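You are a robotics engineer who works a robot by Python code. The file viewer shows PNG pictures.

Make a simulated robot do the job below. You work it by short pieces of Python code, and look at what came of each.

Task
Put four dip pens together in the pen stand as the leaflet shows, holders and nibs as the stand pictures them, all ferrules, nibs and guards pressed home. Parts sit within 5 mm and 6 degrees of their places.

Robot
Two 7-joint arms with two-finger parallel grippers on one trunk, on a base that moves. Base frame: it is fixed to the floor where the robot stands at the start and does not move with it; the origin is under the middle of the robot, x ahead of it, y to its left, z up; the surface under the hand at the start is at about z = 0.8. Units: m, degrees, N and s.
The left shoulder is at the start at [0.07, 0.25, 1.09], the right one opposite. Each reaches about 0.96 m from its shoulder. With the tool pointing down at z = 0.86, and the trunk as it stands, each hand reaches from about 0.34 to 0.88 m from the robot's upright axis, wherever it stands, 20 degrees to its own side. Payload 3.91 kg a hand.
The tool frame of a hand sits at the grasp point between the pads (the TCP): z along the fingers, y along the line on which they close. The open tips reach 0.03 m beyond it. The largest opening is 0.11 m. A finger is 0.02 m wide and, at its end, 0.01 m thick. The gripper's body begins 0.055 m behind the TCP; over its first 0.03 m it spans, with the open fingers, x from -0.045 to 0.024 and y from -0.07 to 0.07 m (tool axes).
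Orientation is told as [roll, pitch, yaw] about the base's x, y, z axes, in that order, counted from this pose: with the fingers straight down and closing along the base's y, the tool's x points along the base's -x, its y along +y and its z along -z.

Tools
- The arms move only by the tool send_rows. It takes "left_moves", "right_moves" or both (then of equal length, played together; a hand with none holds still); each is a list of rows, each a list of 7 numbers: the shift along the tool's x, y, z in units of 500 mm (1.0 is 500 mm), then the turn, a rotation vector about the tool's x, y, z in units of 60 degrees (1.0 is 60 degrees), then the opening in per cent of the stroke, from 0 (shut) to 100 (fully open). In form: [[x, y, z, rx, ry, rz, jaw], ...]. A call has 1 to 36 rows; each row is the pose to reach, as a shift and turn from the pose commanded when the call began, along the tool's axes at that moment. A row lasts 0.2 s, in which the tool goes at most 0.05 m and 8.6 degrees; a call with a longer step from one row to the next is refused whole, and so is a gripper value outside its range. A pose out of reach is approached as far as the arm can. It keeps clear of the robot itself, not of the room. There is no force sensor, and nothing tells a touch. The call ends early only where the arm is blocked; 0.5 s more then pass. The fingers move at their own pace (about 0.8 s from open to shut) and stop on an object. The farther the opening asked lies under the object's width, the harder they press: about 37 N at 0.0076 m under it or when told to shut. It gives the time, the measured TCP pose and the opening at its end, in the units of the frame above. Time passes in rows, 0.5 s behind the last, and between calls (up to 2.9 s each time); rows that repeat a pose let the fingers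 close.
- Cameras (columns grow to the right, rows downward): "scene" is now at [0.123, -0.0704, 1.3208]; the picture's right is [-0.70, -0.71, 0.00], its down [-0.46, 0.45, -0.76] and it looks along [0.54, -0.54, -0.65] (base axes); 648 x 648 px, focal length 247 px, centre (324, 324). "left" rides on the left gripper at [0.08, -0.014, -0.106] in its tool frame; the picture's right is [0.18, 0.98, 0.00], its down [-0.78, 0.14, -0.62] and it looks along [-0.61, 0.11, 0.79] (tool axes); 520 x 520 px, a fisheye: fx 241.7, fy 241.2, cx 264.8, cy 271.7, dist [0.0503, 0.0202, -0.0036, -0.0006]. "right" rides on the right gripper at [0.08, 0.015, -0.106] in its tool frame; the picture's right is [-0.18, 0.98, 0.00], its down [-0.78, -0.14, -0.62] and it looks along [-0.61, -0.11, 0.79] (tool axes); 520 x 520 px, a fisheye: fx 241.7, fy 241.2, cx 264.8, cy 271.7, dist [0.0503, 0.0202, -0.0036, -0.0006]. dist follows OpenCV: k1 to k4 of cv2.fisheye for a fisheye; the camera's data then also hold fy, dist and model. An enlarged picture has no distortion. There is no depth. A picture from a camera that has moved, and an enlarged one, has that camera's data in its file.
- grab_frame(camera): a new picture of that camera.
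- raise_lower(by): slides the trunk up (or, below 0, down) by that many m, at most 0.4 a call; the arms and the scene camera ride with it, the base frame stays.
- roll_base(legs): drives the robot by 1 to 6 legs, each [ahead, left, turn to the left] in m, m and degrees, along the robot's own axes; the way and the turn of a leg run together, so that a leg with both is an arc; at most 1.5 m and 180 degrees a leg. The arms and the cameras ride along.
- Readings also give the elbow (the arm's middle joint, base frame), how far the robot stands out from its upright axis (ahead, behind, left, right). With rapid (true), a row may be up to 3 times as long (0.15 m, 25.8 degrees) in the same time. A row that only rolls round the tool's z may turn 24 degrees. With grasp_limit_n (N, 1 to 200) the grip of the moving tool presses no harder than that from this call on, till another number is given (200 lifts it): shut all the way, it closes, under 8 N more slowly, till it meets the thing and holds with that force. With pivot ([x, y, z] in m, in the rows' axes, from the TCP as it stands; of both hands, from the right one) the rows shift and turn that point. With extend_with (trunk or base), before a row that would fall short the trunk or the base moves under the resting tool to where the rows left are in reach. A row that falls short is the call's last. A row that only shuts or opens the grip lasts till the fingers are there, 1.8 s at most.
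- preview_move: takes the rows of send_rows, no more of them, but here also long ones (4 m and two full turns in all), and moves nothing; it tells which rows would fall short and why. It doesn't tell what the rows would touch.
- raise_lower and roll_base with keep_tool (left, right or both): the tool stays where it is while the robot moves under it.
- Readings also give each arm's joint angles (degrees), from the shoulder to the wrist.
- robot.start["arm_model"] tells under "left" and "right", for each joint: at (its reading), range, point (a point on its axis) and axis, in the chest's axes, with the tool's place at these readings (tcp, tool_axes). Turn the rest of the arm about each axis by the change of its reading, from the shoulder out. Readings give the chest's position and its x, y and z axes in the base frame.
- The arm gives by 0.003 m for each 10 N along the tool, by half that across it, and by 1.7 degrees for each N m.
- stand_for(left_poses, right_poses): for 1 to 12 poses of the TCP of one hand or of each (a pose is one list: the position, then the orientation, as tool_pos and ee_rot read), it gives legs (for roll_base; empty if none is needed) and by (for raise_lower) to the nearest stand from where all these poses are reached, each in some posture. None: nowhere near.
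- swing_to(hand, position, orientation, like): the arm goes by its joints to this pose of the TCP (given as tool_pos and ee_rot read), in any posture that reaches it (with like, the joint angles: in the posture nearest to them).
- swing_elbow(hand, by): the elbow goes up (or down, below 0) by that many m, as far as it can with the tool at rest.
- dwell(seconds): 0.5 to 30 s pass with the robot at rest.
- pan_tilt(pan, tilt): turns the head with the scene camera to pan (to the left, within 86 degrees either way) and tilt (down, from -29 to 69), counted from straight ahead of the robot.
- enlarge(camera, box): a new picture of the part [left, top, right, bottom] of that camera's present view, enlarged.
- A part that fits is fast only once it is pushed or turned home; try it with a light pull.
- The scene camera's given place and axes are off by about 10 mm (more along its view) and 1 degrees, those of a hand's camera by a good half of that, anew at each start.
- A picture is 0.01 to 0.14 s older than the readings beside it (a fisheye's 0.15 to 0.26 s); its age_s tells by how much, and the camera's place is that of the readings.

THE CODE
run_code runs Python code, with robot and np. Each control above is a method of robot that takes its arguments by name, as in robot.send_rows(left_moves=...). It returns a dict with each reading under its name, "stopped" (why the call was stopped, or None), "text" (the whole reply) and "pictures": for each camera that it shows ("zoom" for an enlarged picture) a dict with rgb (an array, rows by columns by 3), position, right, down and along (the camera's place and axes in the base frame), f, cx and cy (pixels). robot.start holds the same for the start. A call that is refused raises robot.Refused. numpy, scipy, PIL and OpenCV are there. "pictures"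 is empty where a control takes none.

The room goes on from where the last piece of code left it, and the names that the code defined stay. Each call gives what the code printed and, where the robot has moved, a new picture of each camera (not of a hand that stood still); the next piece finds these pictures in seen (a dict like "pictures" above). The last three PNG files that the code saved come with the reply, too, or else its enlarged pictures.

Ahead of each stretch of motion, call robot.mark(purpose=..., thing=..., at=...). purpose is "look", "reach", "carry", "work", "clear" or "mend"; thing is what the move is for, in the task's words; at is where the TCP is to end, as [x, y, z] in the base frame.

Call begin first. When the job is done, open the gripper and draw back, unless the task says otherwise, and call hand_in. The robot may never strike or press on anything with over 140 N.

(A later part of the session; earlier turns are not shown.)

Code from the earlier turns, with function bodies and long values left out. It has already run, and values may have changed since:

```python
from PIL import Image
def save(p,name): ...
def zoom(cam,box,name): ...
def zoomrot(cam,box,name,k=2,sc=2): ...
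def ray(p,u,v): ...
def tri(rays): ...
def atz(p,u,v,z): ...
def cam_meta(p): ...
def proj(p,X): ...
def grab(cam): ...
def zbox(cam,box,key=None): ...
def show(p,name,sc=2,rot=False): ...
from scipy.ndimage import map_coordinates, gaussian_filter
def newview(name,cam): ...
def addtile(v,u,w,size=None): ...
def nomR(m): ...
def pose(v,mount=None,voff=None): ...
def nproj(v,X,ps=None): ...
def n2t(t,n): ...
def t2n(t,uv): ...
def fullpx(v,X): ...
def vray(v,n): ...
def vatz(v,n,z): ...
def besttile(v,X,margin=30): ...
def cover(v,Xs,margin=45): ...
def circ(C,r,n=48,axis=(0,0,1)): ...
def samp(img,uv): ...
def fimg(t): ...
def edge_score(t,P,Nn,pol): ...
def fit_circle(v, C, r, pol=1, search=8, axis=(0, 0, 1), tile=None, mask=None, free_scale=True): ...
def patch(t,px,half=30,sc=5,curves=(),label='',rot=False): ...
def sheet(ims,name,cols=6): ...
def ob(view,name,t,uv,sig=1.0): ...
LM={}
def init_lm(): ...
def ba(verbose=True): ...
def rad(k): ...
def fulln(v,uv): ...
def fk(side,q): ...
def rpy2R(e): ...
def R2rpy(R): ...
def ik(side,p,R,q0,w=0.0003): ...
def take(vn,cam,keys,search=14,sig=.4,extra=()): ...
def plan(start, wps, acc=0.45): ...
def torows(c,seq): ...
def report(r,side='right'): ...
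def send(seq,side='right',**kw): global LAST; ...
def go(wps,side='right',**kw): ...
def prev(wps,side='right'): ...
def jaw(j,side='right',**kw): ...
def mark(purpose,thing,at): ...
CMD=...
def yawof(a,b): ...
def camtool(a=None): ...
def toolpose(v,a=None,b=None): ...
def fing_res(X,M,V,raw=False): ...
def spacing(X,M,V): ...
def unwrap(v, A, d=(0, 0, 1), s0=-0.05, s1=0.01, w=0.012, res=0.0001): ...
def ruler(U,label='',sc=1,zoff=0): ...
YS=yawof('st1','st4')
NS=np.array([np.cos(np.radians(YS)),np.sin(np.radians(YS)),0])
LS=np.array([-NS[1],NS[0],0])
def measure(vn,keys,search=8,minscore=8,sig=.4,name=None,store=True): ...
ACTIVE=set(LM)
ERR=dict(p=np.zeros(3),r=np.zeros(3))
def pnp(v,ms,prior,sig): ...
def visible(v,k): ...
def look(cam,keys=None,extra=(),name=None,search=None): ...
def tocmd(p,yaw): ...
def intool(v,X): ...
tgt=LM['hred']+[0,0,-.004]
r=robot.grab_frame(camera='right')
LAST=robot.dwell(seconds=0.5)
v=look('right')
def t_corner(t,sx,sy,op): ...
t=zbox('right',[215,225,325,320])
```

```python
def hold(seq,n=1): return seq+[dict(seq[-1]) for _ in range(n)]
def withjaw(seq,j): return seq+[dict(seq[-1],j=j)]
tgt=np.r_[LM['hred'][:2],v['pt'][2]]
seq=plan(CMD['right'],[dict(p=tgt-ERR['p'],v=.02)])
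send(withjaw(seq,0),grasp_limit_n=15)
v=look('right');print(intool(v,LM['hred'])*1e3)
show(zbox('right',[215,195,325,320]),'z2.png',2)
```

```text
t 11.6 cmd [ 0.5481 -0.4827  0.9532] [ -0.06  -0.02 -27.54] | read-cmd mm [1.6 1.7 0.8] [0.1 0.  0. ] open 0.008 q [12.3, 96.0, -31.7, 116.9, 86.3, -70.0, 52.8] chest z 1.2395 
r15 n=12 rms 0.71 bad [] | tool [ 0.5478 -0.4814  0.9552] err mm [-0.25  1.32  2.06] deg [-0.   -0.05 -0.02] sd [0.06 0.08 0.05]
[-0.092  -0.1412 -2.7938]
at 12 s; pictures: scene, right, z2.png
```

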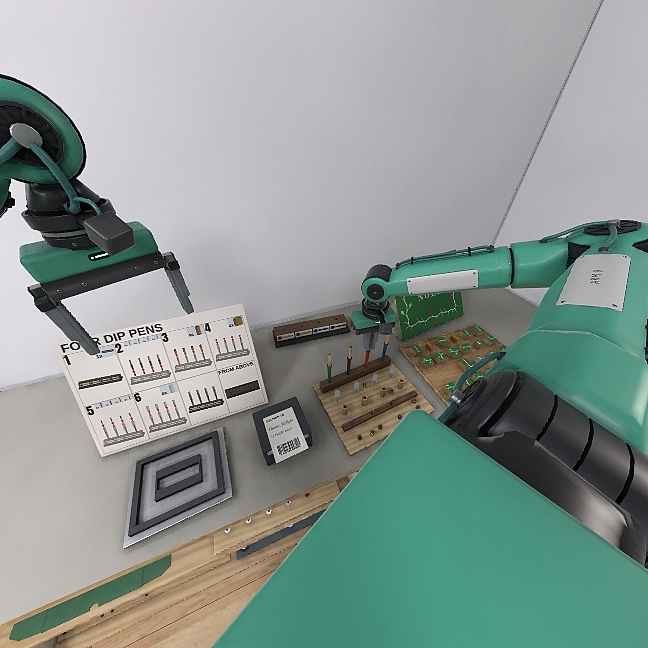

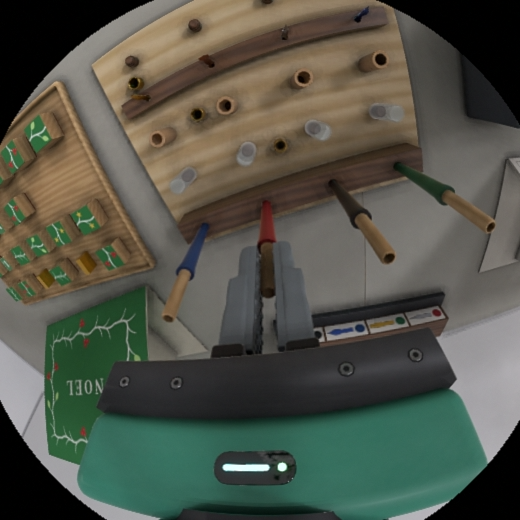

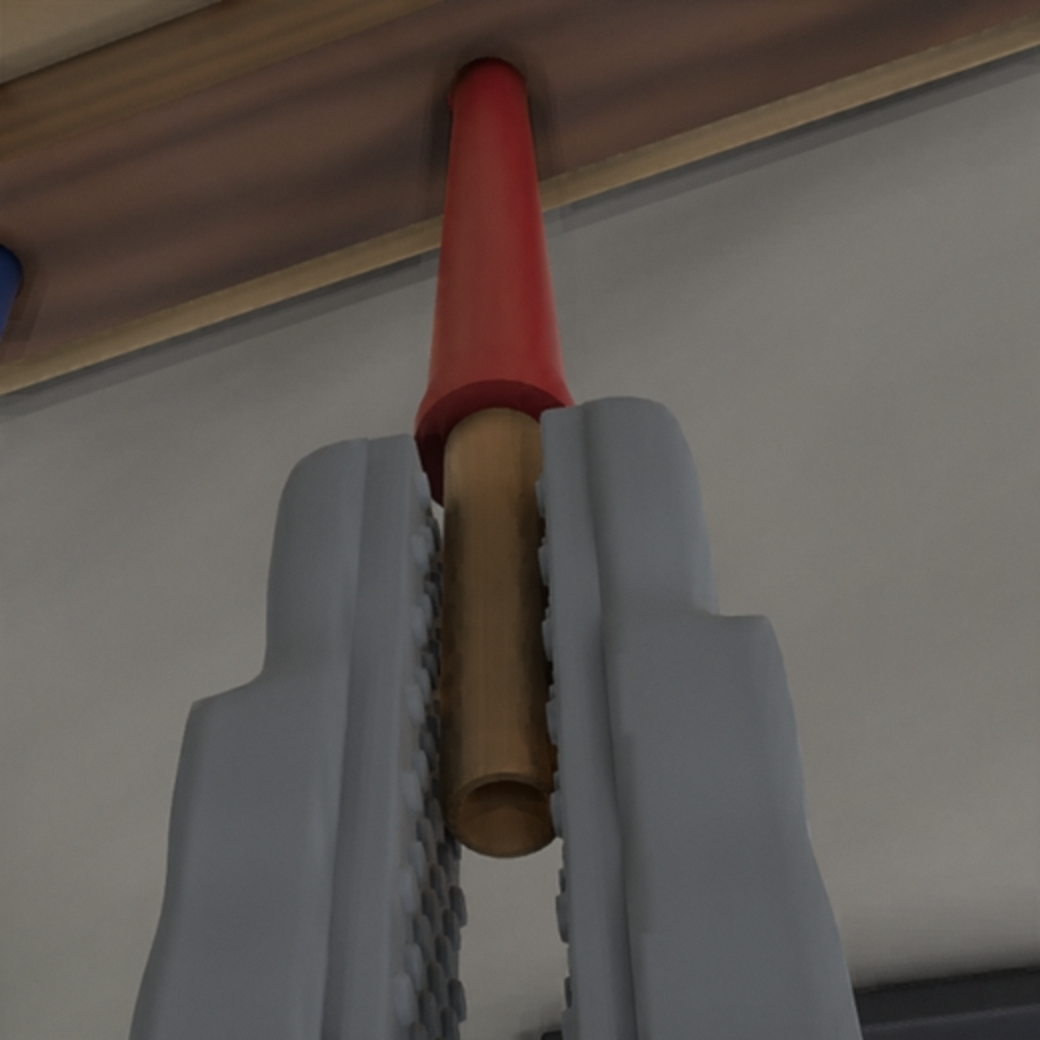

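```python
HELD=dict(top=intool(v,LM['hred']));ACTIVE.discard('hred')
p0=CMD['right']['p'].copy();tgt=LM['st1']+[0,0,.162]
mark('carry','red holder',tgt)
w=tocmd(tgt,YS)
seq=plan(CMD['right'],[dict(p=p0+[0,0,.034],v=.05),dict(p=p0+[0,0,.075],v=.15,b=.035),dict(p=w['p']+[0,0,.022],R=w['R'],v=.22,b=.03),dict(p=w['p'],v=.05)])
send(hold(seq,2))
ax=[tgt-[0,0,z] for z in (.04,.08,.12,.16)]
v=look('right',extra=ax,name='z1.png');vs=look('scene',extra=ax);vl=look('left',extra=ax)
top=v['pt']+v['Rt']@HELD['top']
sheet([ruler(unwrap(w,top,s0=-.18,s1=-.03,w=.014,res=.00015),w['name']) for w in (v,vs,vl)],'z2.png')
```

```text
t 15.5 cmd [ 0.8682 -0.402   1.0038] [ -0.02   0.05 -27.61] | read-cmd mm [1.5 1.5 2.4] [0.  0.1 0.1] open 0.008 q [65.9, 40.1, -47.5, 62.2, 60.8, -103.1, 39.3] chest z 1.2404 
r16 n=7 rms 0.38 bad [] | tool [ 0.8684 -0.4008  1.0059] err mm [0.12 1.25 2.11] deg [-0.03 -0.07  0.11] sd [0.55 0.4  0.32]
s17 n=18 rms 0.62 bad []
l18 n=17 rms 0.52 bad []
at 16 s; pictures: scene, right, z1.png, z2.png
```

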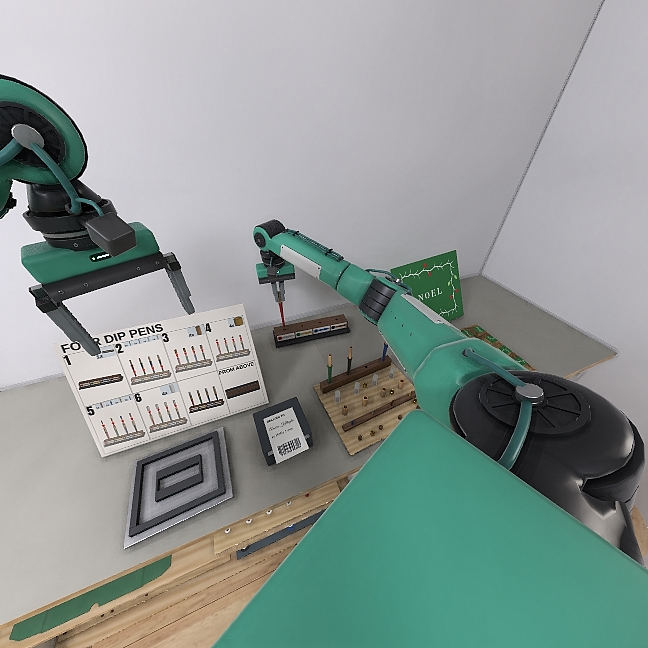

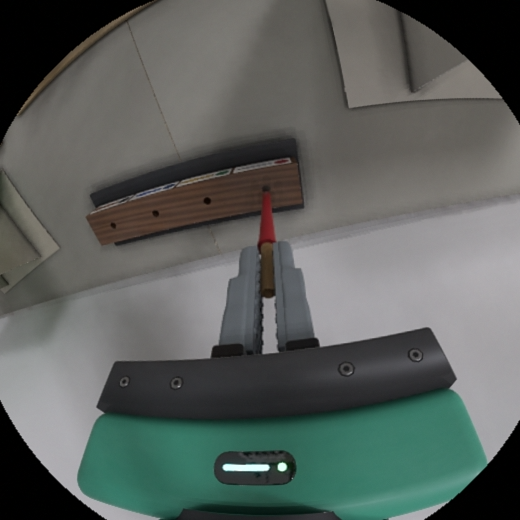

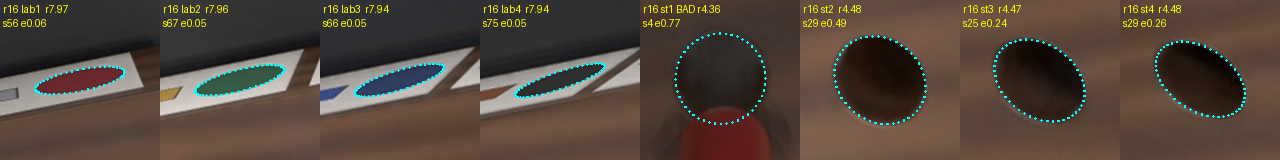

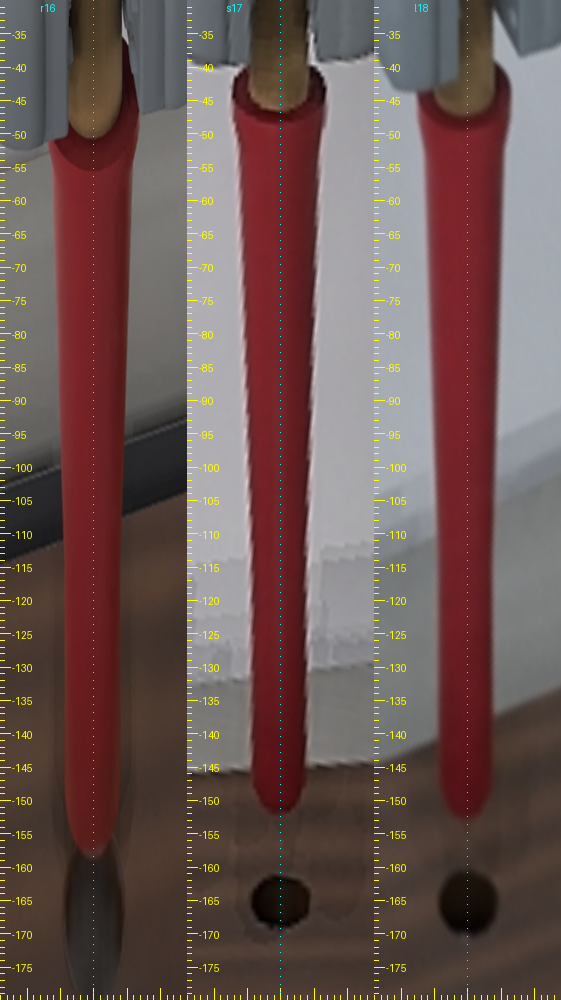

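```python
exec(r'''
def sil(v,A,s0,s1,rf,d=(0,0,1),tol=.0018,sides=(1,1)):
    # lateral offset of a round body's middle from the line A+s*d, and its radius
    a,s,u,e=unwrap(v,A,d,s0=s0,s1=s1,w=float(np.max(rf(np.array([s0,s1]))))+tol+.002,res=.00005)
    o,_=pose(v);t=besttile(v,A+np.array(d)*(s0+s1)/2,0) or v['tiles'][0];px=np.linalg.norm(A-o)/t['f']/.00005
    rr=rf(s);uu=np.arange(-tol,tol,.00005);out=[]
    for sg in (-1,1):
        idx=(sg*rr[:,None]+uu[None]-u[0])/.00005
        prof=np.stack([map_coordinates(a[...,c],[np.repeat(np.arange(len(s))[:,None],len(uu),1),idx],order=1,mode='nearest').mean(0) for c in range(3)],-1)
        g=np.linalg.norm(np.gradient(gaussian_filter(prof,(px*.5,0),mode='nearest'),axis=0),axis=1);out.append(g)
    return uu,out,e,px
def silc(v,A,s0,s1,rf,d=(0,0,1),tol=.0018,dr=.0003):
    uu,(gl,gr),e,px=sil(v,A,s0,s1,rf,d,tol)
    n=len(uu);I,J=np.meshgrid(np.arange(n),np.arange(n),indexing='ij');Sc=np.sqrt(gl[I]*gr[J])*(np.abs(uu[J]-uu[I])/2<dr)
    i,j=np.unravel_index(Sc.argmax(),Sc.shape)
    def cen(g,i):
        h=int(max(2,px*1.2));k=np.arange(max(0,i-h),min(n,i+h+1));w=np.clip(g[k]-.6*g[i],0,None);return (w*uu[k]).sum()/(w.sum()+1e-12)
    l,r=cen(gl,i),cen(gr,j);return (l+r)/2,(r-l)/2,e,Sc.max()*px
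def solve_xy(cs,prior=(0,0),ps=.001):
    A=[c[1][:2]/c[2] for c in cs]+[np.array([1,0])/ps,np.array([0,1])/ps];b=[c[0]/c[2] for c in cs]+[prior[0]/ps,prior[1]/ps]
    A=np.array(A);x=np.linalg.lstsq(A,np.array(b),rcond=None)[0];return x,(A@x-b)[:len(cs)],np.sqrt(np.diag(np.linalg.inv(A.T@A)))
def rtail(s): return np.interp(-np.array(s),[.055,.12,.145],[.006,.004,.004])
''')
for w in (v,vs,vl):
    for a,b in ((-.075,-.06),(-.11,-.095),(-.128,-.12),(-.143,-.133)):
        c,dr,e,sc=silc(w,top,a,b,rtail);print(w['name'],a,round(c*1e3,2),round(dr*1e3,2),e,round(sc,1),'hole',round((LM['st1']-top)@e*1e3,2))
print(LAST['right_elbow'],top)
```

```text
r16 -0.075 -0.21 0.04 [-0.6022 -0.7983  0.    ] 16.1 hole 0.04
r16 -0.11 -0.21 0.05 [-0.6022 -0.7983  0.    ] 11.9 hole 0.04
r16 -0.128 -0.23 0.18 [-0.6022 -0.7983  0.    ] 6.9 hole 0.04
r16 -0.143 -0.18 0.21 [-0.6022 -0.7983  0.    ] 5.7 hole 0.04
s17 -0.075 -0.24 -0.08 [-0.5226 -0.8526  0.    ] 128.5 hole -0.0
s17 -0.11 -0.28 -0.09 [-0.5226 -0.8526  0.    ] 143.5 hole -0.0
s17 -0.128 -0.28 0.07 [-0.5226 -0.8526  0.    ] 126.3 hole -0.0
s17 -0.143 -0.26 0.09 [-0.5226 -0.8526  0.    ] 92.0 hole -0.0
l18 -0.075 -0.47 -0.14 [-0.7607 -0.6491  0.    ] 98.1 hole 0.14
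l18 -0.11 -0.4 -0.15 [-0.7607 -0.6491  0.    ] 89.2 hole 0.14
l18 -0.128 -0.33 0.02 [-0.7607 -0.6491  0.    ] 68.2 hole 0.14
l18 -0.143 -0.33 0.03 [-0.7607 -0.6491  0.    ] 42.9 hole 0.14
[0.5067, -0.4545, 1.128] [ 0.8684 -0.4009  1.0087]
at 16 s; pictures: none, as the robot has not moved
```

```python
ims=[]
for w in (v,vs,vl):
    C=top+[0,0,-.044]
    t=besttile(w,C,40)
    m=fit_circle(w,C,.0045,0,6,mask=(lambda N:N[:,1]<-.3) if w['cam']!='scene' else (lambda N:N[:,1]>.3),free_scale=False)
    X=vatz(w,m['n'],C[2]);print(w['name'],'neck foot',(X-C)@NS*1e3,(X-C)@LS*1e3,m['res'])
    cur=[n2t(t,nproj(w,circ(C,r))) for r in (.0045,.007)]
    h=int(np.ptp(cur[1],axis=0).max()*.8);ims.append(patch(t,cur[0].mean(0),h,200/h,cur))
for w in (v,vs,vl):
    C=top+[0,0,-.15];t=besttile(w,C,40)
    cur=[n2t(t,nproj(w,circ(C+[0,0,dz],r))) for r,dz in ((.003,0),(.004,.003))]+[n2t(t,nproj(w,circ(LM['st1'],.00445)))]
    h=int(np.ptp(np.vstack(cur),axis=0).max()*.8);ims.append(patch(t,np.vstack(cur).mean(0),h,200/h,cur))
sheet(ims,'z1.png',3)
```

```text
r16 neck foot 0.5374060308619975 0.1584068690445895 0.48448341073731344
s17 neck foot 0.9165957292647368 0.17811924885987354 0.07704409531703653
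l18 neck foot -0.21144566070224569 -2.1445596938867775 1.3303466920937648
at 16 s; pictures: z1.png
```

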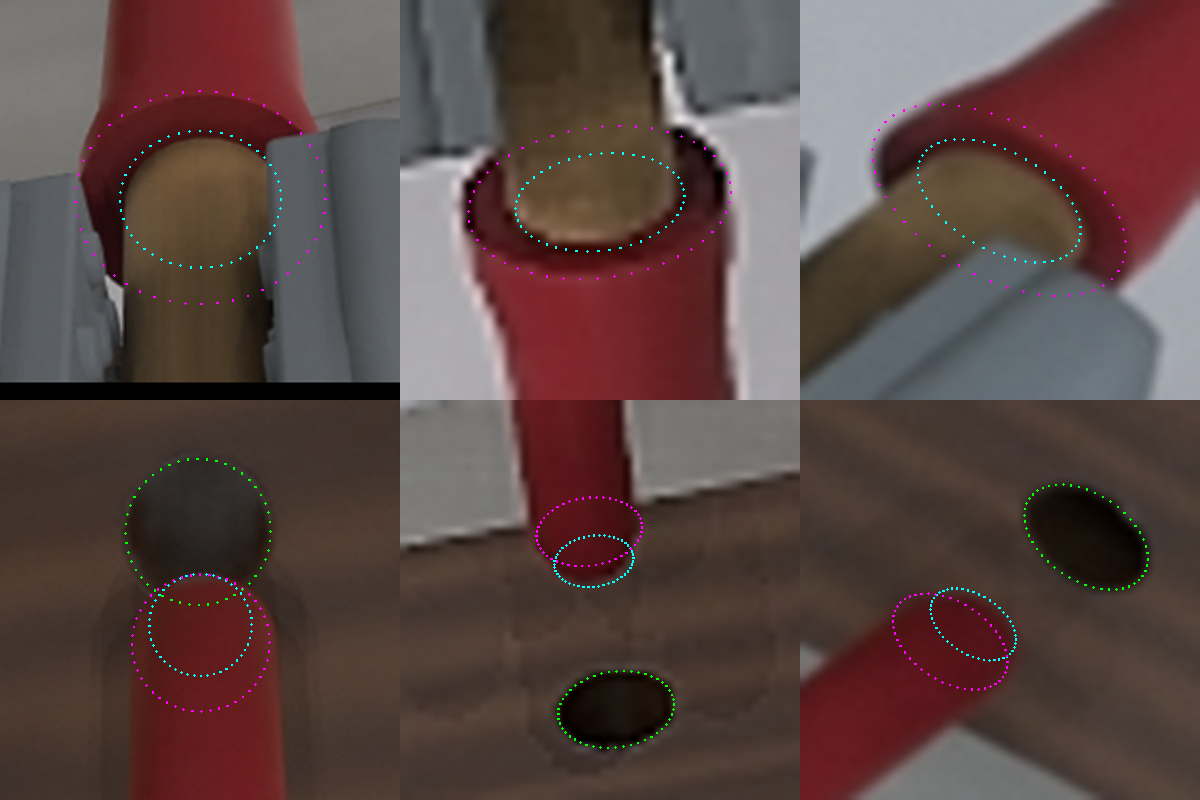

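```python
c=CMD['right']['p']-.00035*NS-.0002*LS
gap=top[2]-.150-LM['st1'][2];print(gap)
mark('carry','red holder',c+ERR['p']-[0,0,gap+.030])
seq=plan(CMD['right'],[dict(p=c-[0,0,gap-.005],v=.04),dict(p=c-[0,0,gap+.006],v=.02),dict(p=c-[0,0,gap+.024],v=.04),dict(p=c-[0,0,gap+.030],v=.015)])
send(hold(seq,1))
ax=[CMD['right']['p']-[0,0,z] for z in (0,.04,.08,.12)]
v=look('right',extra=ax);vs=look('scene',extra=ax);vl=look('left',extra=ax)
top=v['pt']+v['Rt']@HELD['top'];print(top,top-LM['st1'])
sheet([ruler(unwrap(w,LM['st1'],s0=-.01,s1=.13,w=.014,res=.00015),w['name']) for w in (v,vs,vl)],'z2.png')
```

```text
0.014839648386194004
t 17.6 cmd [ 0.8678 -0.402   0.9589] [ -0.02   0.05 -27.61] | read-cmd mm [0.4 1.6 2.3] [ 0.  -0.   0.1] open 0.008 q [62.3, 39.6, -47.5, 61.3, 59.7, -99.0, 38.7] chest z 1.2404 
r19 n=7 rms 0.35 bad [] | tool [ 0.8672 -0.401   0.9623] err mm [-0.66  0.98  3.42] deg [-0.05 -0.09  0.08] sd [0.49 0.32 0.29]
s20 n=17 rms 0.57 bad []
l21 n=17 rms 0.51 bad []
[ 0.8672 -0.4012  0.9651] [-0.0008 -0.0005  0.1213]
at 18 s; pictures: scene, right, z2.png
```

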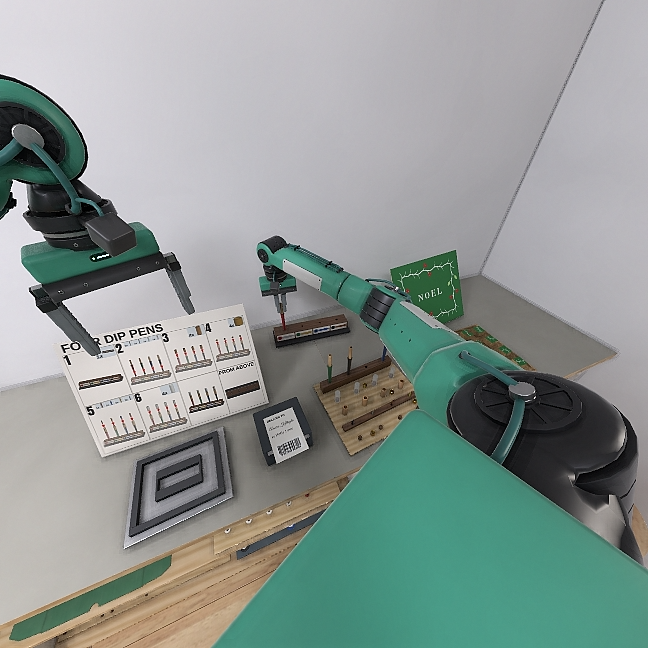

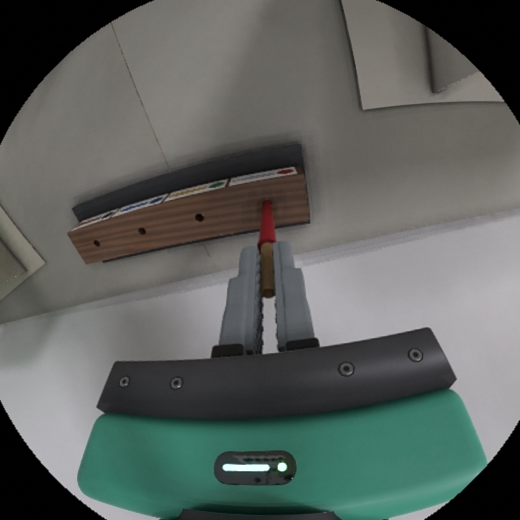

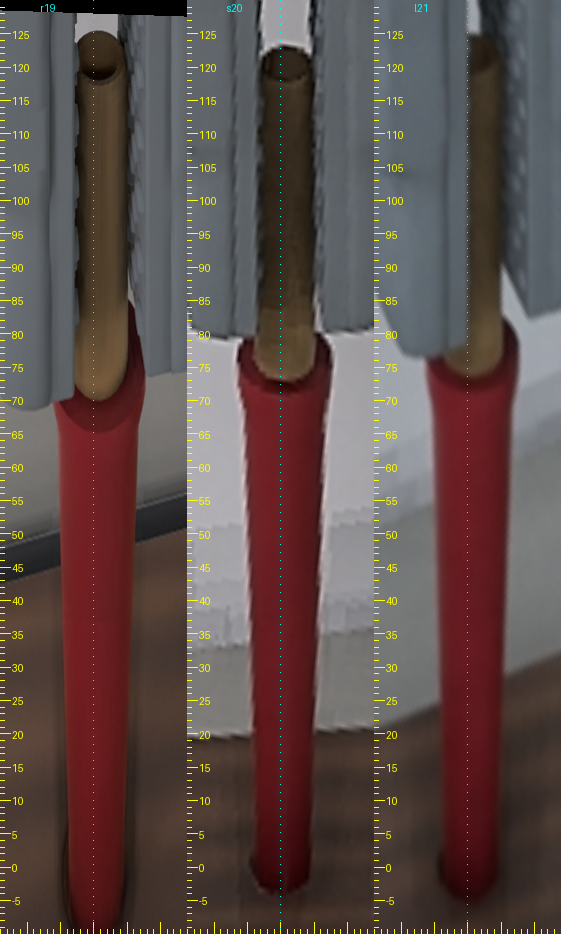

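```python
c=CMD['right']['p']+[.0006,.0004,-.0005]
mark('clear','red holder',c+[0,0,.06])
seq=plan(CMD['right'],[dict(p=c,v=.02)]);send(withjaw(seq,.026))
ERRT=np.array([-.0003,.0012,.0022])
tgt=LM['hgreen']+[0,0,-.003]
mark('reach','green holder',tgt)
ERR['p']=ERRT.copy();ERR['r']=np.radians([0,-.05,0]);w=tocmd(tgt,YS)
seq=plan(CMD['right'],[dict(p=c+[0,0,.04],v=.12),dict(p=c+[0,0,.075],v=.2,b=.035),dict(p=w['p']+[0,0,.08],R=w['R'],v=.24,b=.035),dict(p=w['p']+[0,0,.04],v=.15),dict(p=w['p'],v=.08)])
send(hold(seq,1))
v=look('right');print(intool(v,LM['hgreen'])*1e3)
LM['h1']=LM['st1']+[0,0,.12]
ax=[LM['st1']+[0,0,z] for z in (0,.04,.08,.12)]
vs=look('scene',extra=ax);vl=look('left',extra=ax);cover(v,ax)
sheet([ruler(unwrap(w,LM['st1'],s0=-.01,s1=.13,w=.014,res=.00015),w['name']) for w in (v,vs,vl)],'z2.png')
```

```text
t 18.3 cmd [ 0.8684 -0.4016  0.9584] [ -0.02   0.05 -27.61] | read-cmd mm [-0.3  1.4  2. ] [0.  0.1 0.1] open 0.026 q [62.4, 39.5, -47.6, 61.0, 59.7, -99.0, 38.6] chest z 1.2404 
t 21.7 cmd [ 0.5887 -0.3591  0.9529] [ -0.02   0.04 -27.63] | read-cmd mm [1.2 2.7 2.6] [0.  0.1 0.1] open 0.026 q [42.5, 75.3, -51.8, 121.9, 76.4, -88.7, 70.3] chest z 1.2376 
r22 n=8 rms 0.81 bad [] | tool [ 0.5876 -0.3572  0.9578] err mm [-1.13  1.95  4.86] deg [-0.02  0.07  0.13] sd [0.13 0.16 0.11]
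[-1.0815 -0.2869 -0.3398]
s23 n=14 rms 0.75 bad []
l24 n=15 rms 0.33 bad []
at 22 s; pictures: scene, right, z2.png
```

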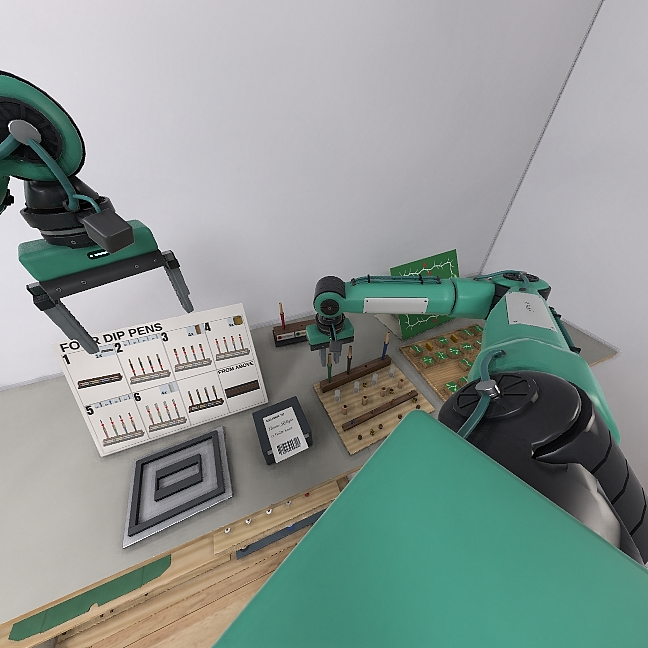

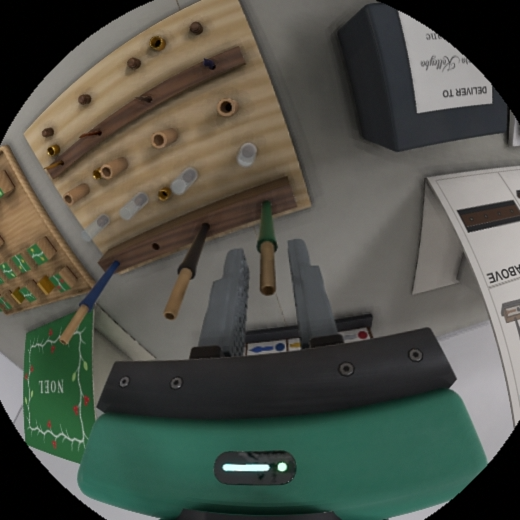

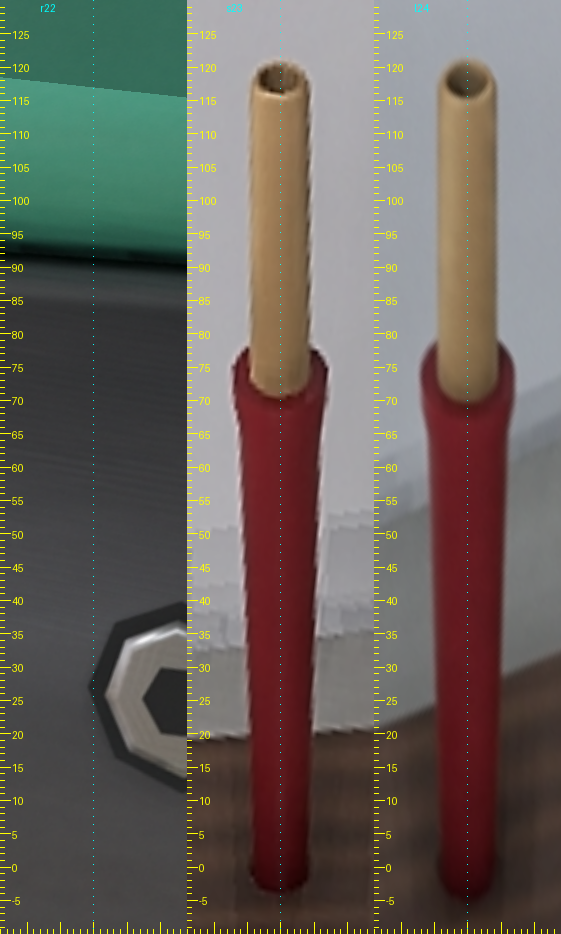

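```python
exec(r'''
def grasp_here(v,X,force,dz=None,j=0):
    tgt=np.r_[X[:2],v['pt'][2] if dz is None else X[2]+dz]
    d=tgt-v['pt']
    seq=plan(CMD['right'],[dict(p=CMD['right']['p']+d,v=.02)]) if np.linalg.norm(d)>.0003 else []
    send(seq+[dict((seq or [CMD['right']])[-1],j=j)],grasp_limit_n=force)
def views3(ax):
    return look('right',extra=ax),look('scene',extra=ax),look('left',extra=ax)
def holder_carry(key,st,name):
    global v,vs,vl,top
    v=look('right',extra=[LM[key]-[0,0,.044]]);HELD['top']=intool(v,LM[key]);HELD['v0']=v;print('in hand',HELD['top']*1e3);ACTIVE.discard(key)
    p0=CMD['right']['p'].copy();tgt=LM[st]+[0,0,.150+.008+HELD['top'][2]]
    mark('carry',name,tgt)
    ERR['p']=ERRS.copy();ERR['r']=ERRSR.copy();w=tocmd(tgt,YS)
    seq=plan(CMD['right'],[dict(p=p0+[0,0,.034],v=.05),dict(p=p0+[0,0,.08],v=.15,b=.035),dict(p=w['p']+[0,0,.03],R=w['R'],v=.22,b=.025),dict(p=w['p'],v=.05)])
    send(hold(seq,2))
    v,vs,vl=views3([tgt-[0,0,z] for z in (.04,.08,.12,.16)])
    return holder_measure(st)
def holder_measure(st):
    global top
    top=v['pt']+v['Rt']@HELD['top'];tail=v['pt']+v['Rt']@(HELD['top']+HELD['v0']['Rt'].T@[0,0,-.15]);cs=[]
    print('predicted tail-hole',(tail-LM[st])@NS*1e3,(tail-LM[st])@LS*1e3,(tail-LM[st])[2]*1e3)
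    A=np.r_[tail[:2],top[2]]
    for w,sg in ((v,.00008),(vs,.0001),(vl,.00015)):
        c,dr,e,sc=silc(w,A,-.143,-.125,rtail);cs.append((c,e,sg));print('  ',w['name'],round(c*1e3,2),round(dr*1e3,2),round(sc))
    x,res,sd=solve_xy(cs,ps=.0003);tail=tail+np.r_[x,0]
    print('tail-hole N,L,z',(tail-LM[st])@NS*1e3,(tail-LM[st])@LS*1e3,(tail-LM[st])[2]*1e3,res*1e3)
    sheet([ruler(unwrap(w,LM[st],s0=-.012,s1=.125,w=.012,res=.00015),w['name']) for w in (v,vs,vl)],'z2.png')
    return tail
''')
ERRS=np.array([-.0003,.0012,.0028]);ERRSR=np.radians([-.04,-.08,.1])
mark('reach','green holder',LM['hgreen'])
grasp_here(v,LM['hgreen'],15)
tail=holder_carry('hgreen','st2','green holder')
```

```text
t 23.1 cmd [ 0.5895 -0.3599  0.9529] [ -0.02   0.04 -27.63] | read-cmd mm [0.8 1.5 1.7] [0.  0.1 0.1] open 0.0087 q [42.6, 75.2, -51.7, 121.4, 76.4, -88.8, 70.0] chest z 1.2376 
r25 n=8 rms 0.64 bad [] | tool [ 0.5893 -0.3584  0.9557] err mm [-0.25  1.48  2.77] deg [-0.05  0.01  0.16] sd [0.13 0.16 0.12]
in hand [ 0.9981  0.0081 -2.4275]
t 27.0 cmd [ 0.8367 -0.4621  0.9966] [ -0.     0.09 -27.73] | read-cmd mm [-0.4  1.   1.4] [0.  0.  0.2] open 0.0087 q [65.6, 48.8, -52.0, 65.5, 67.2, -99.9, 36.8] chest z 1.2382 
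r26 n=6 rms 0.50 bad [] | tool [ 0.8355 -0.4613  0.9995] err mm [-1.21  0.86  2.85] deg [-0.04 -0.03  0.26] sd [0.62 0.48 0.22]
s27 n=16 rms 0.40 bad []
l28 n=16 rms 0.35 bad []
predicted tail-hole -1.6928256187339799 -0.5954055615004926 8.050178936352292
   r26 0.15 0.19 4
   s27 0.3 0.07 56
   l28 0.17 -0.11 21
tail-hole N,L,z -1.71590229026217 -0.7912809971433716 8.050178936352292 [ 587.3303 -987.7509   55.3296]
at 27 s; pictures: scene, right, z2.png
```

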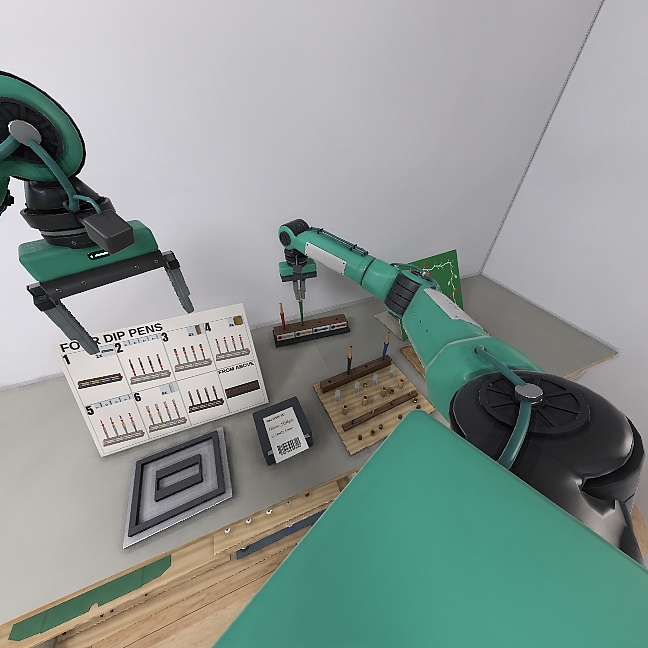

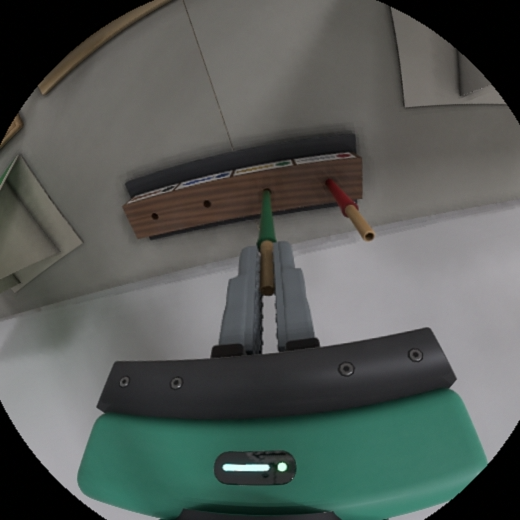

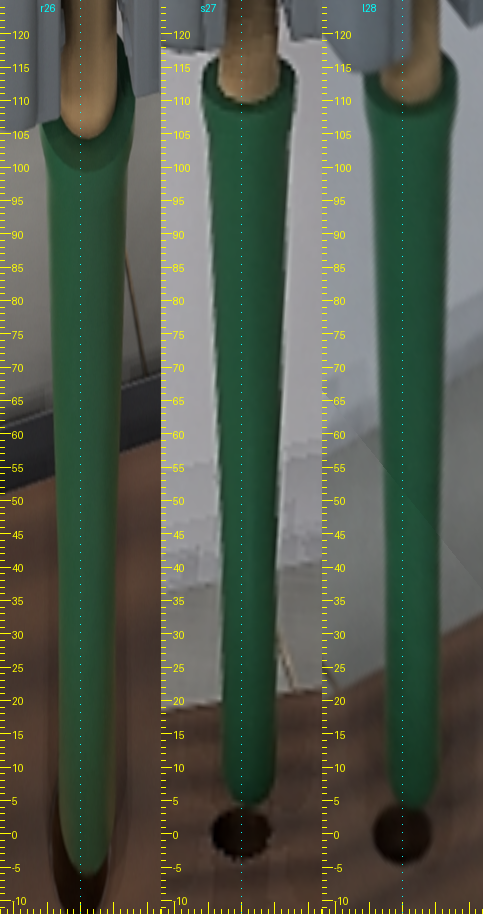

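```python
d=LM['st2']-tail
c=CMD['right']['p']+d+[0,0,.003]
seq=plan(CMD['right'],[dict(p=c,v=.015)]);send(hold(seq,2))
v,vs,vl=views3([LM['st2']+[0,0,z] for z in (0,.04,.08,.12)])
tail=holder_measure('st2')
```

```text
t 27.9 cmd [ 0.8386 -0.4622  0.9916] [ -0.     0.09 -27.73] | read-cmd mm [1.9 2.6 2.1] [0.  0.  0.2] open 0.0087 q [65.4, 48.3, -52.1, 64.7, 67.0, -99.4, 36.5] chest z 1.2382 
r29 n=6 rms 0.57 bad [] | tool [ 0.8381 -0.4612  0.994 ] err mm [-0.58  1.02  2.49] deg [-0.03 -0.09  0.22] sd [0.58 0.45 0.2 ]
s30 n=15 rms 0.39 bad []
l31 n=16 rms 0.34 bad []
predicted tail-hole 0.6313286027068032 0.7301406727649506 2.638601333587287
   r29 0.13 0.19 9
   s30 -0.07 0.1 48
   l31 0.11 -0.19 16
tail-hole N,L,z 0.5747923976976317 0.6815814236584568 2.638601333587287 [-932.3539 1257.203  -247.2624]
at 28 s; pictures: scene, right, z2.png
```

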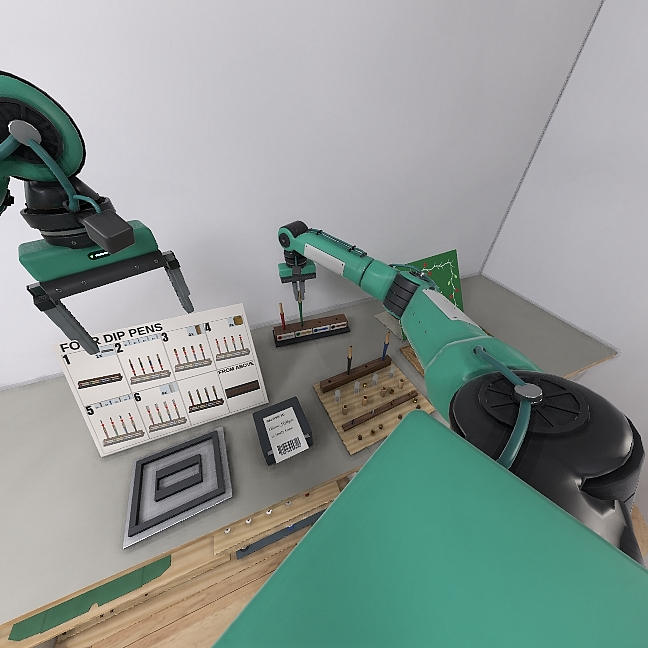

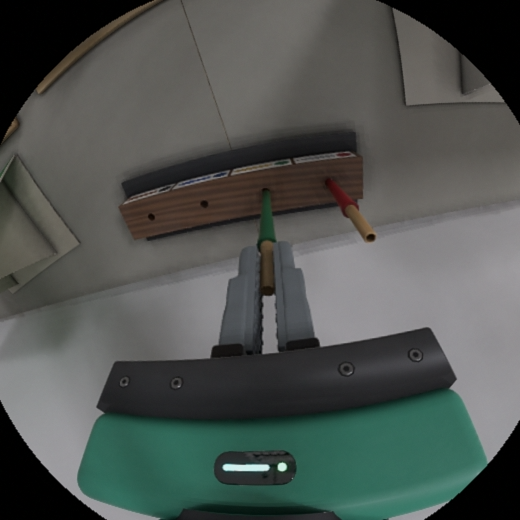

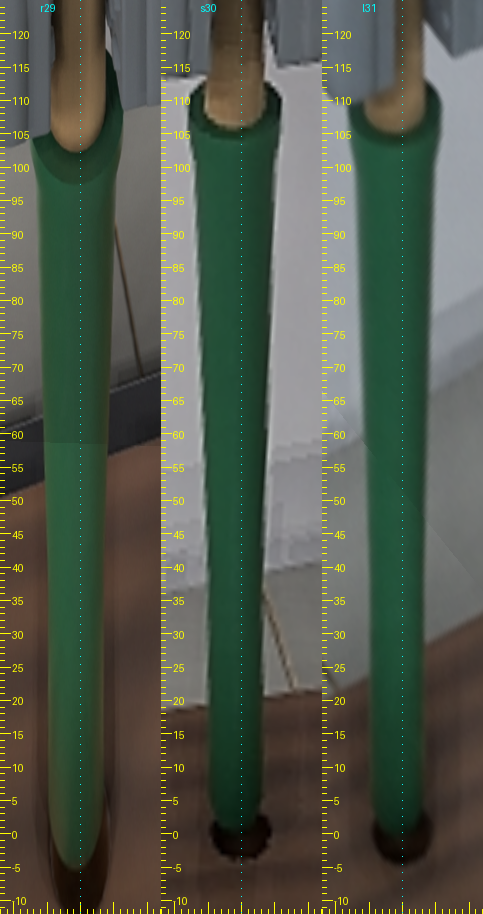

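```python
exec(r'''
def holder_insert(st,name,tail,extra=np.zeros(3)):
    d=LM[st]-tail+extra;c=CMD['right']['p']+d
    mark('carry',name,c+ERR['p']-[0,0,.032])
    seq=plan(CMD['right'],[dict(p=c+[0,0,.0015],v=.012),dict(p=c-[0,0,.004],v=.012),dict(p=c-[0,0,.027],v=.04),dict(p=c-[0,0,.0325],v=.015)])
    send(hold(seq,1))
    v=look('right');print('top above stand',((v['pt']+v['Rt']@HELD['top'])-LM[st])*1e3)
    show(zbox('right',[225,180,305,310]),'z1.png',1)
    return v
def release(name,j=.026):
    mark('clear',name,CMD['right']['p']+ERR['p']);jaw(j)
def to_holder(key,name):
    c=CMD['right']['p'].copy();tgt=LM[key]+[0,0,-.003]
    mark('reach',name,tgt)
    ERR['p']=ERRT.copy();ERR['r']=np.radians([0,-.03,0.1]);w=tocmd(tgt,YS)
    seq=plan(CMD['right'],[dict(p=c+[0,0,.04],v=.12),dict(p=c+[0,0,.078],v=.2,b=.035),dict(p=w['p']+[0,0,.08],R=w['R'],v=.24,b=.035),dict(p=w['p']+[0,0,.04],v=.15),dict(p=w['p'],v=.06)])
    send(hold(seq,2))
    v=look('right');print(intool(v,LM[key])*1e3);return v
''')
ACTIVE-= {'st1','st2'}
v=holder_insert('st2','green holder',tail)
```

```text
t 29.8 cmd [ 0.8378 -0.4626  0.9564] [ -0.     0.09 -27.73] | read-cmd mm [0.2 1.3 2.9] [0.  0.  0.2] open 0.0087 q [62.5, 47.9, -52.1, 63.8, 66.2, -96.2, 36.0] chest z 1.2383 
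r32 n=6 rms 0.35 bad [] | tool [ 0.8371 -0.4614  0.9598] err mm [-0.68  1.12  3.42] deg [-0.09 -0.08  0.28] sd [0.5  0.37 0.19]
top above stand [ -0.1996  -0.0453 118.4335]
at 30 s; pictures: scene, right, z1.png
```

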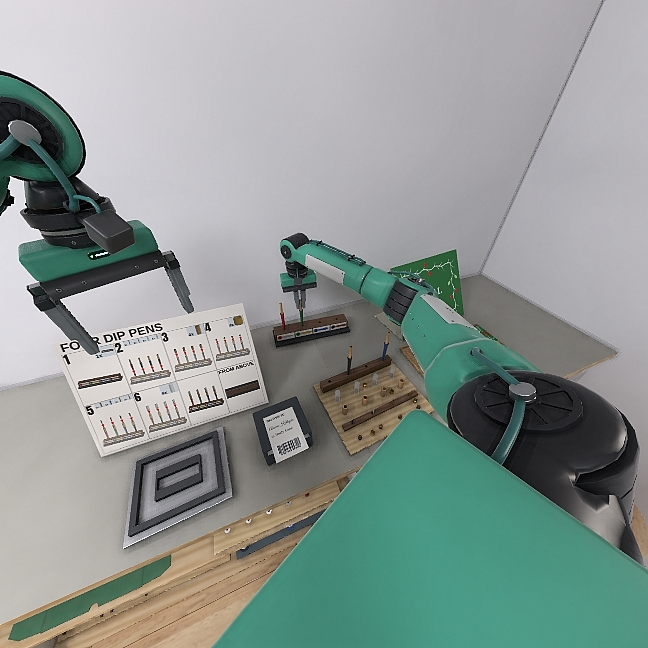

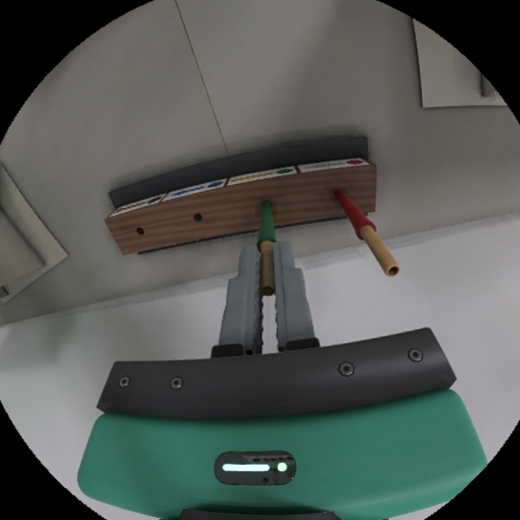

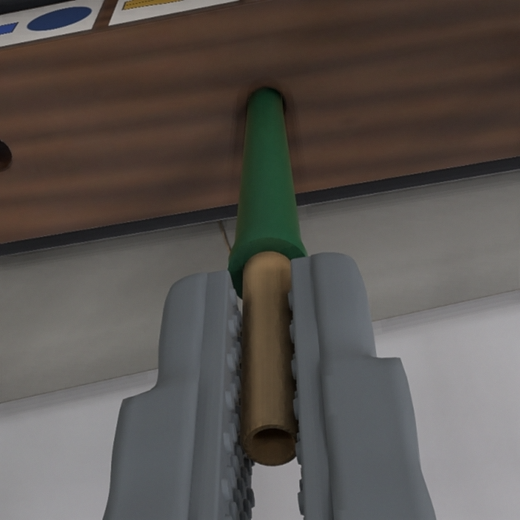

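```python
release('green holder')
ERRT=np.array([-.00025,.0014,.0024])
v=to_holder('hblue','blue holder')
```

```text
t 30.4 cmd [ 0.8378 -0.4626  0.9564] [ -0.     0.09 -27.73] | read-cmd mm [0.1 1.  1.3] [ 0.   0.  -0.3] open 0.0263 q [62.4, 47.9, -52.0, 63.9, 66.2, -96.2, 36.5] chest z 1.2382 
t 34.1 cmd [ 0.5278 -0.5448  0.9527] [ -0.01   0.03 -27.73] | read-cmd mm [1.6 2.4 1.1] [ 0.   0.1 -0.2] open 0.0263 q [36.7, 100.1, -58.1, 112.0, 89.8, -67.6, 42.4] chest z 1.2366 
r33 n=8 rms 0.68 bad [] | tool [ 0.5271 -0.5432  0.9542] err mm [-0.75  1.61  1.52] deg [ 0.03  0.03 -0.24] sd [0.08 0.1  0.08]
[-0.5368  0.0535 -3.8802]
at 34 s; pictures: scene, right, 276_zoom.png, 277_zoom.png, 278_zoom.png
```

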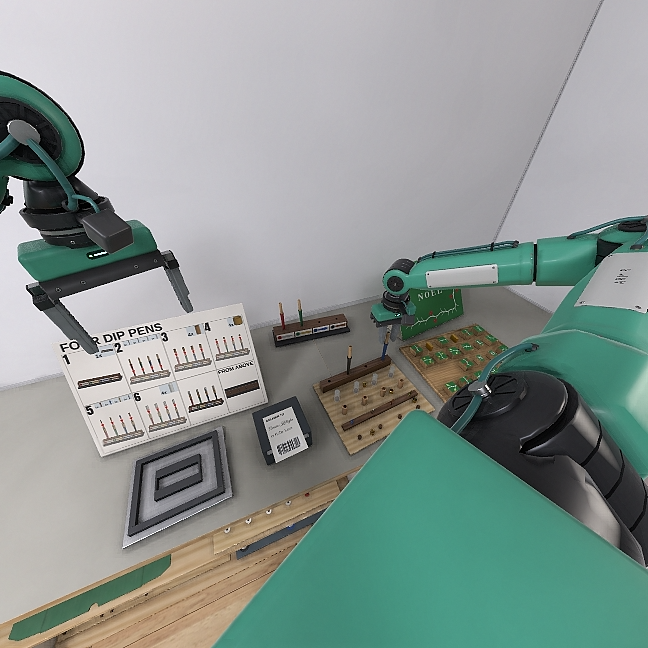

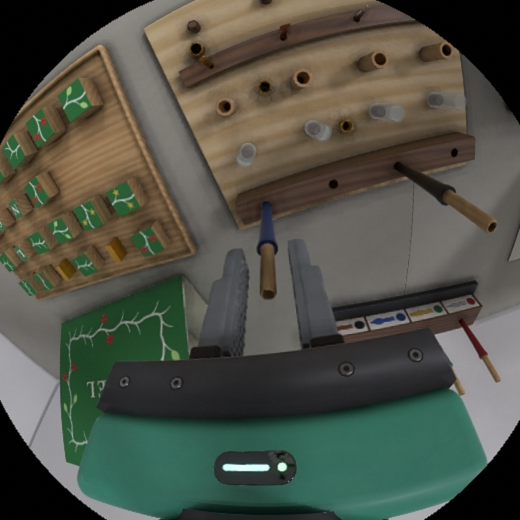

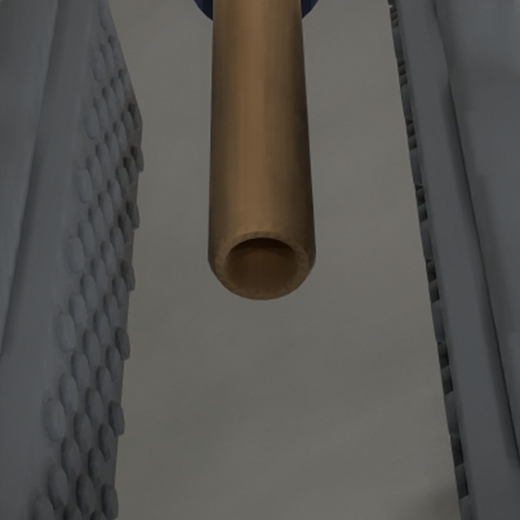

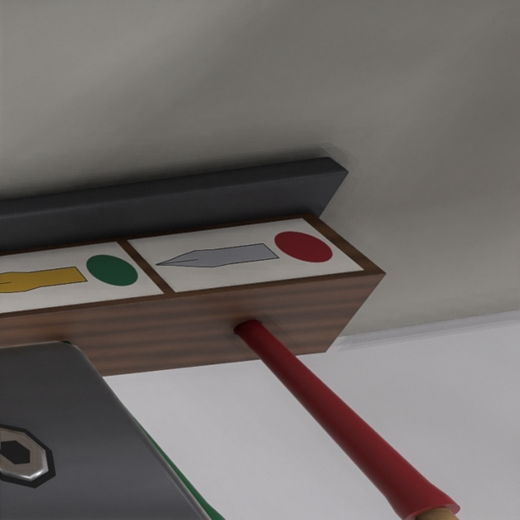

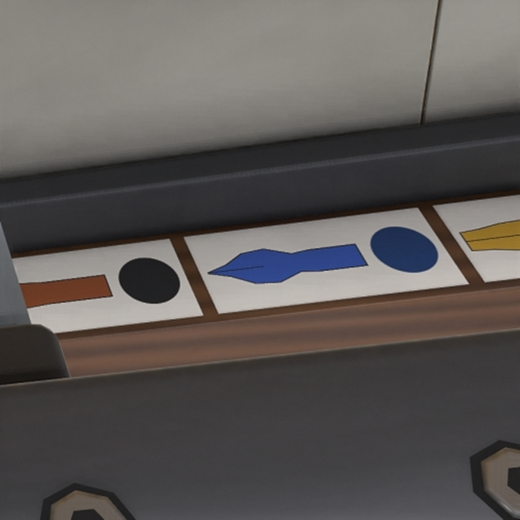

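```python
exec(r'''
def blank(name='z3.png'): Image.new('RGB',(8,8)).save(name)
def holder_carry(key,st,name):
    global v,vs,vl,top
    v=look('right');HELD['top']=intool(v,LM[key]);HELD['v0']=v;print('in hand',HELD['top']*1e3);ACTIVE.discard(key);ACTIVE.discard(st)
    p0=CMD['right']['p'].copy();tgt=LM[st]+[0,0,.150+.004]+rpy2R([0,0,YS])@-HELD['top']
    mark('carry',name,tgt)
    ERR['p']=ERRS.copy();w=tocmd(tgt,YS);w['R']=CMD['right']['R']
    seq=plan(CMD['right'],[dict(p=p0+[0,0,.034],v=.05),dict(p=p0+[0,0,.085],v=.15,b=.035),dict(p=w['p']+[0,0,.04],R=w['R'],v=.22,b=.025),dict(p=w['p']+[0,0,.008],v=.06),dict(p=w['p'],v=.015)])
    send(hold(seq,2))
    v,vs,vl=views3([tgt-[0,0,z] for z in (.04,.08,.12,.16)])
    return holder_measure(st)
''')
ERRS=np.array([-.0005,.0011,.0023])
jaw(0,grasp_limit_n=15)
tail=holder_carry('hblue','st3','blue holder')
```

```text
t 35.5 cmd [ 0.5278 -0.5448  0.9527] [ -0.01   0.03 -27.73] | read-cmd mm [1.8 2.3 1.1] [-0.1  0.1 -0.3] open 0.0082 q [36.7, 100.1, -58.0, 112.0, 89.8, -67.6, 42.4] chest z 1.2367 
r34 n=9 rms 0.61 bad [] | tool [ 0.5272 -0.5431  0.9545] err mm [-0.66  1.72  1.79] deg [-0.03 -0.01 -0.24] sd [0.08 0.1  0.08]
in hand [-0.5092 -0.0954 -3.6109]
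t 39.8 cmd [ 0.805  -0.5219  0.9919] [ -0.01   0.03 -27.73] | read-cmd mm [0.1 0.8 0.8] [ 0.1  0.2 -0.2] open 0.0082 q [61.2, 54.3, -47.4, 66.4, 67.2, -99.4, 32.0] chest z 1.2386 
r35 n=5 rms 0.38 bad [] | tool [ 0.8042 -0.5211  0.9934] err mm [-0.77  0.77  1.52] deg [-0.02  0.   -0.22] sd [0.56 0.47 0.21]
s36 n=14 rms 0.38 bad []
l37 n=13 rms 0.33 bad []
predicted tail-hole -0.11898900578648876 -0.4185828692873369 3.224321668479191
   r35 -0.22 0.17 6
   s36 -0.31 0.08 51
   l37 -0.48 -0.11 23
tail-hole N,L,z 0.1817413008081265 -0.20823620081998134 3.224321668479191 [-444.4717  298.982   907.9338]
at 40 s; pictures: scene, right, z2.png
```

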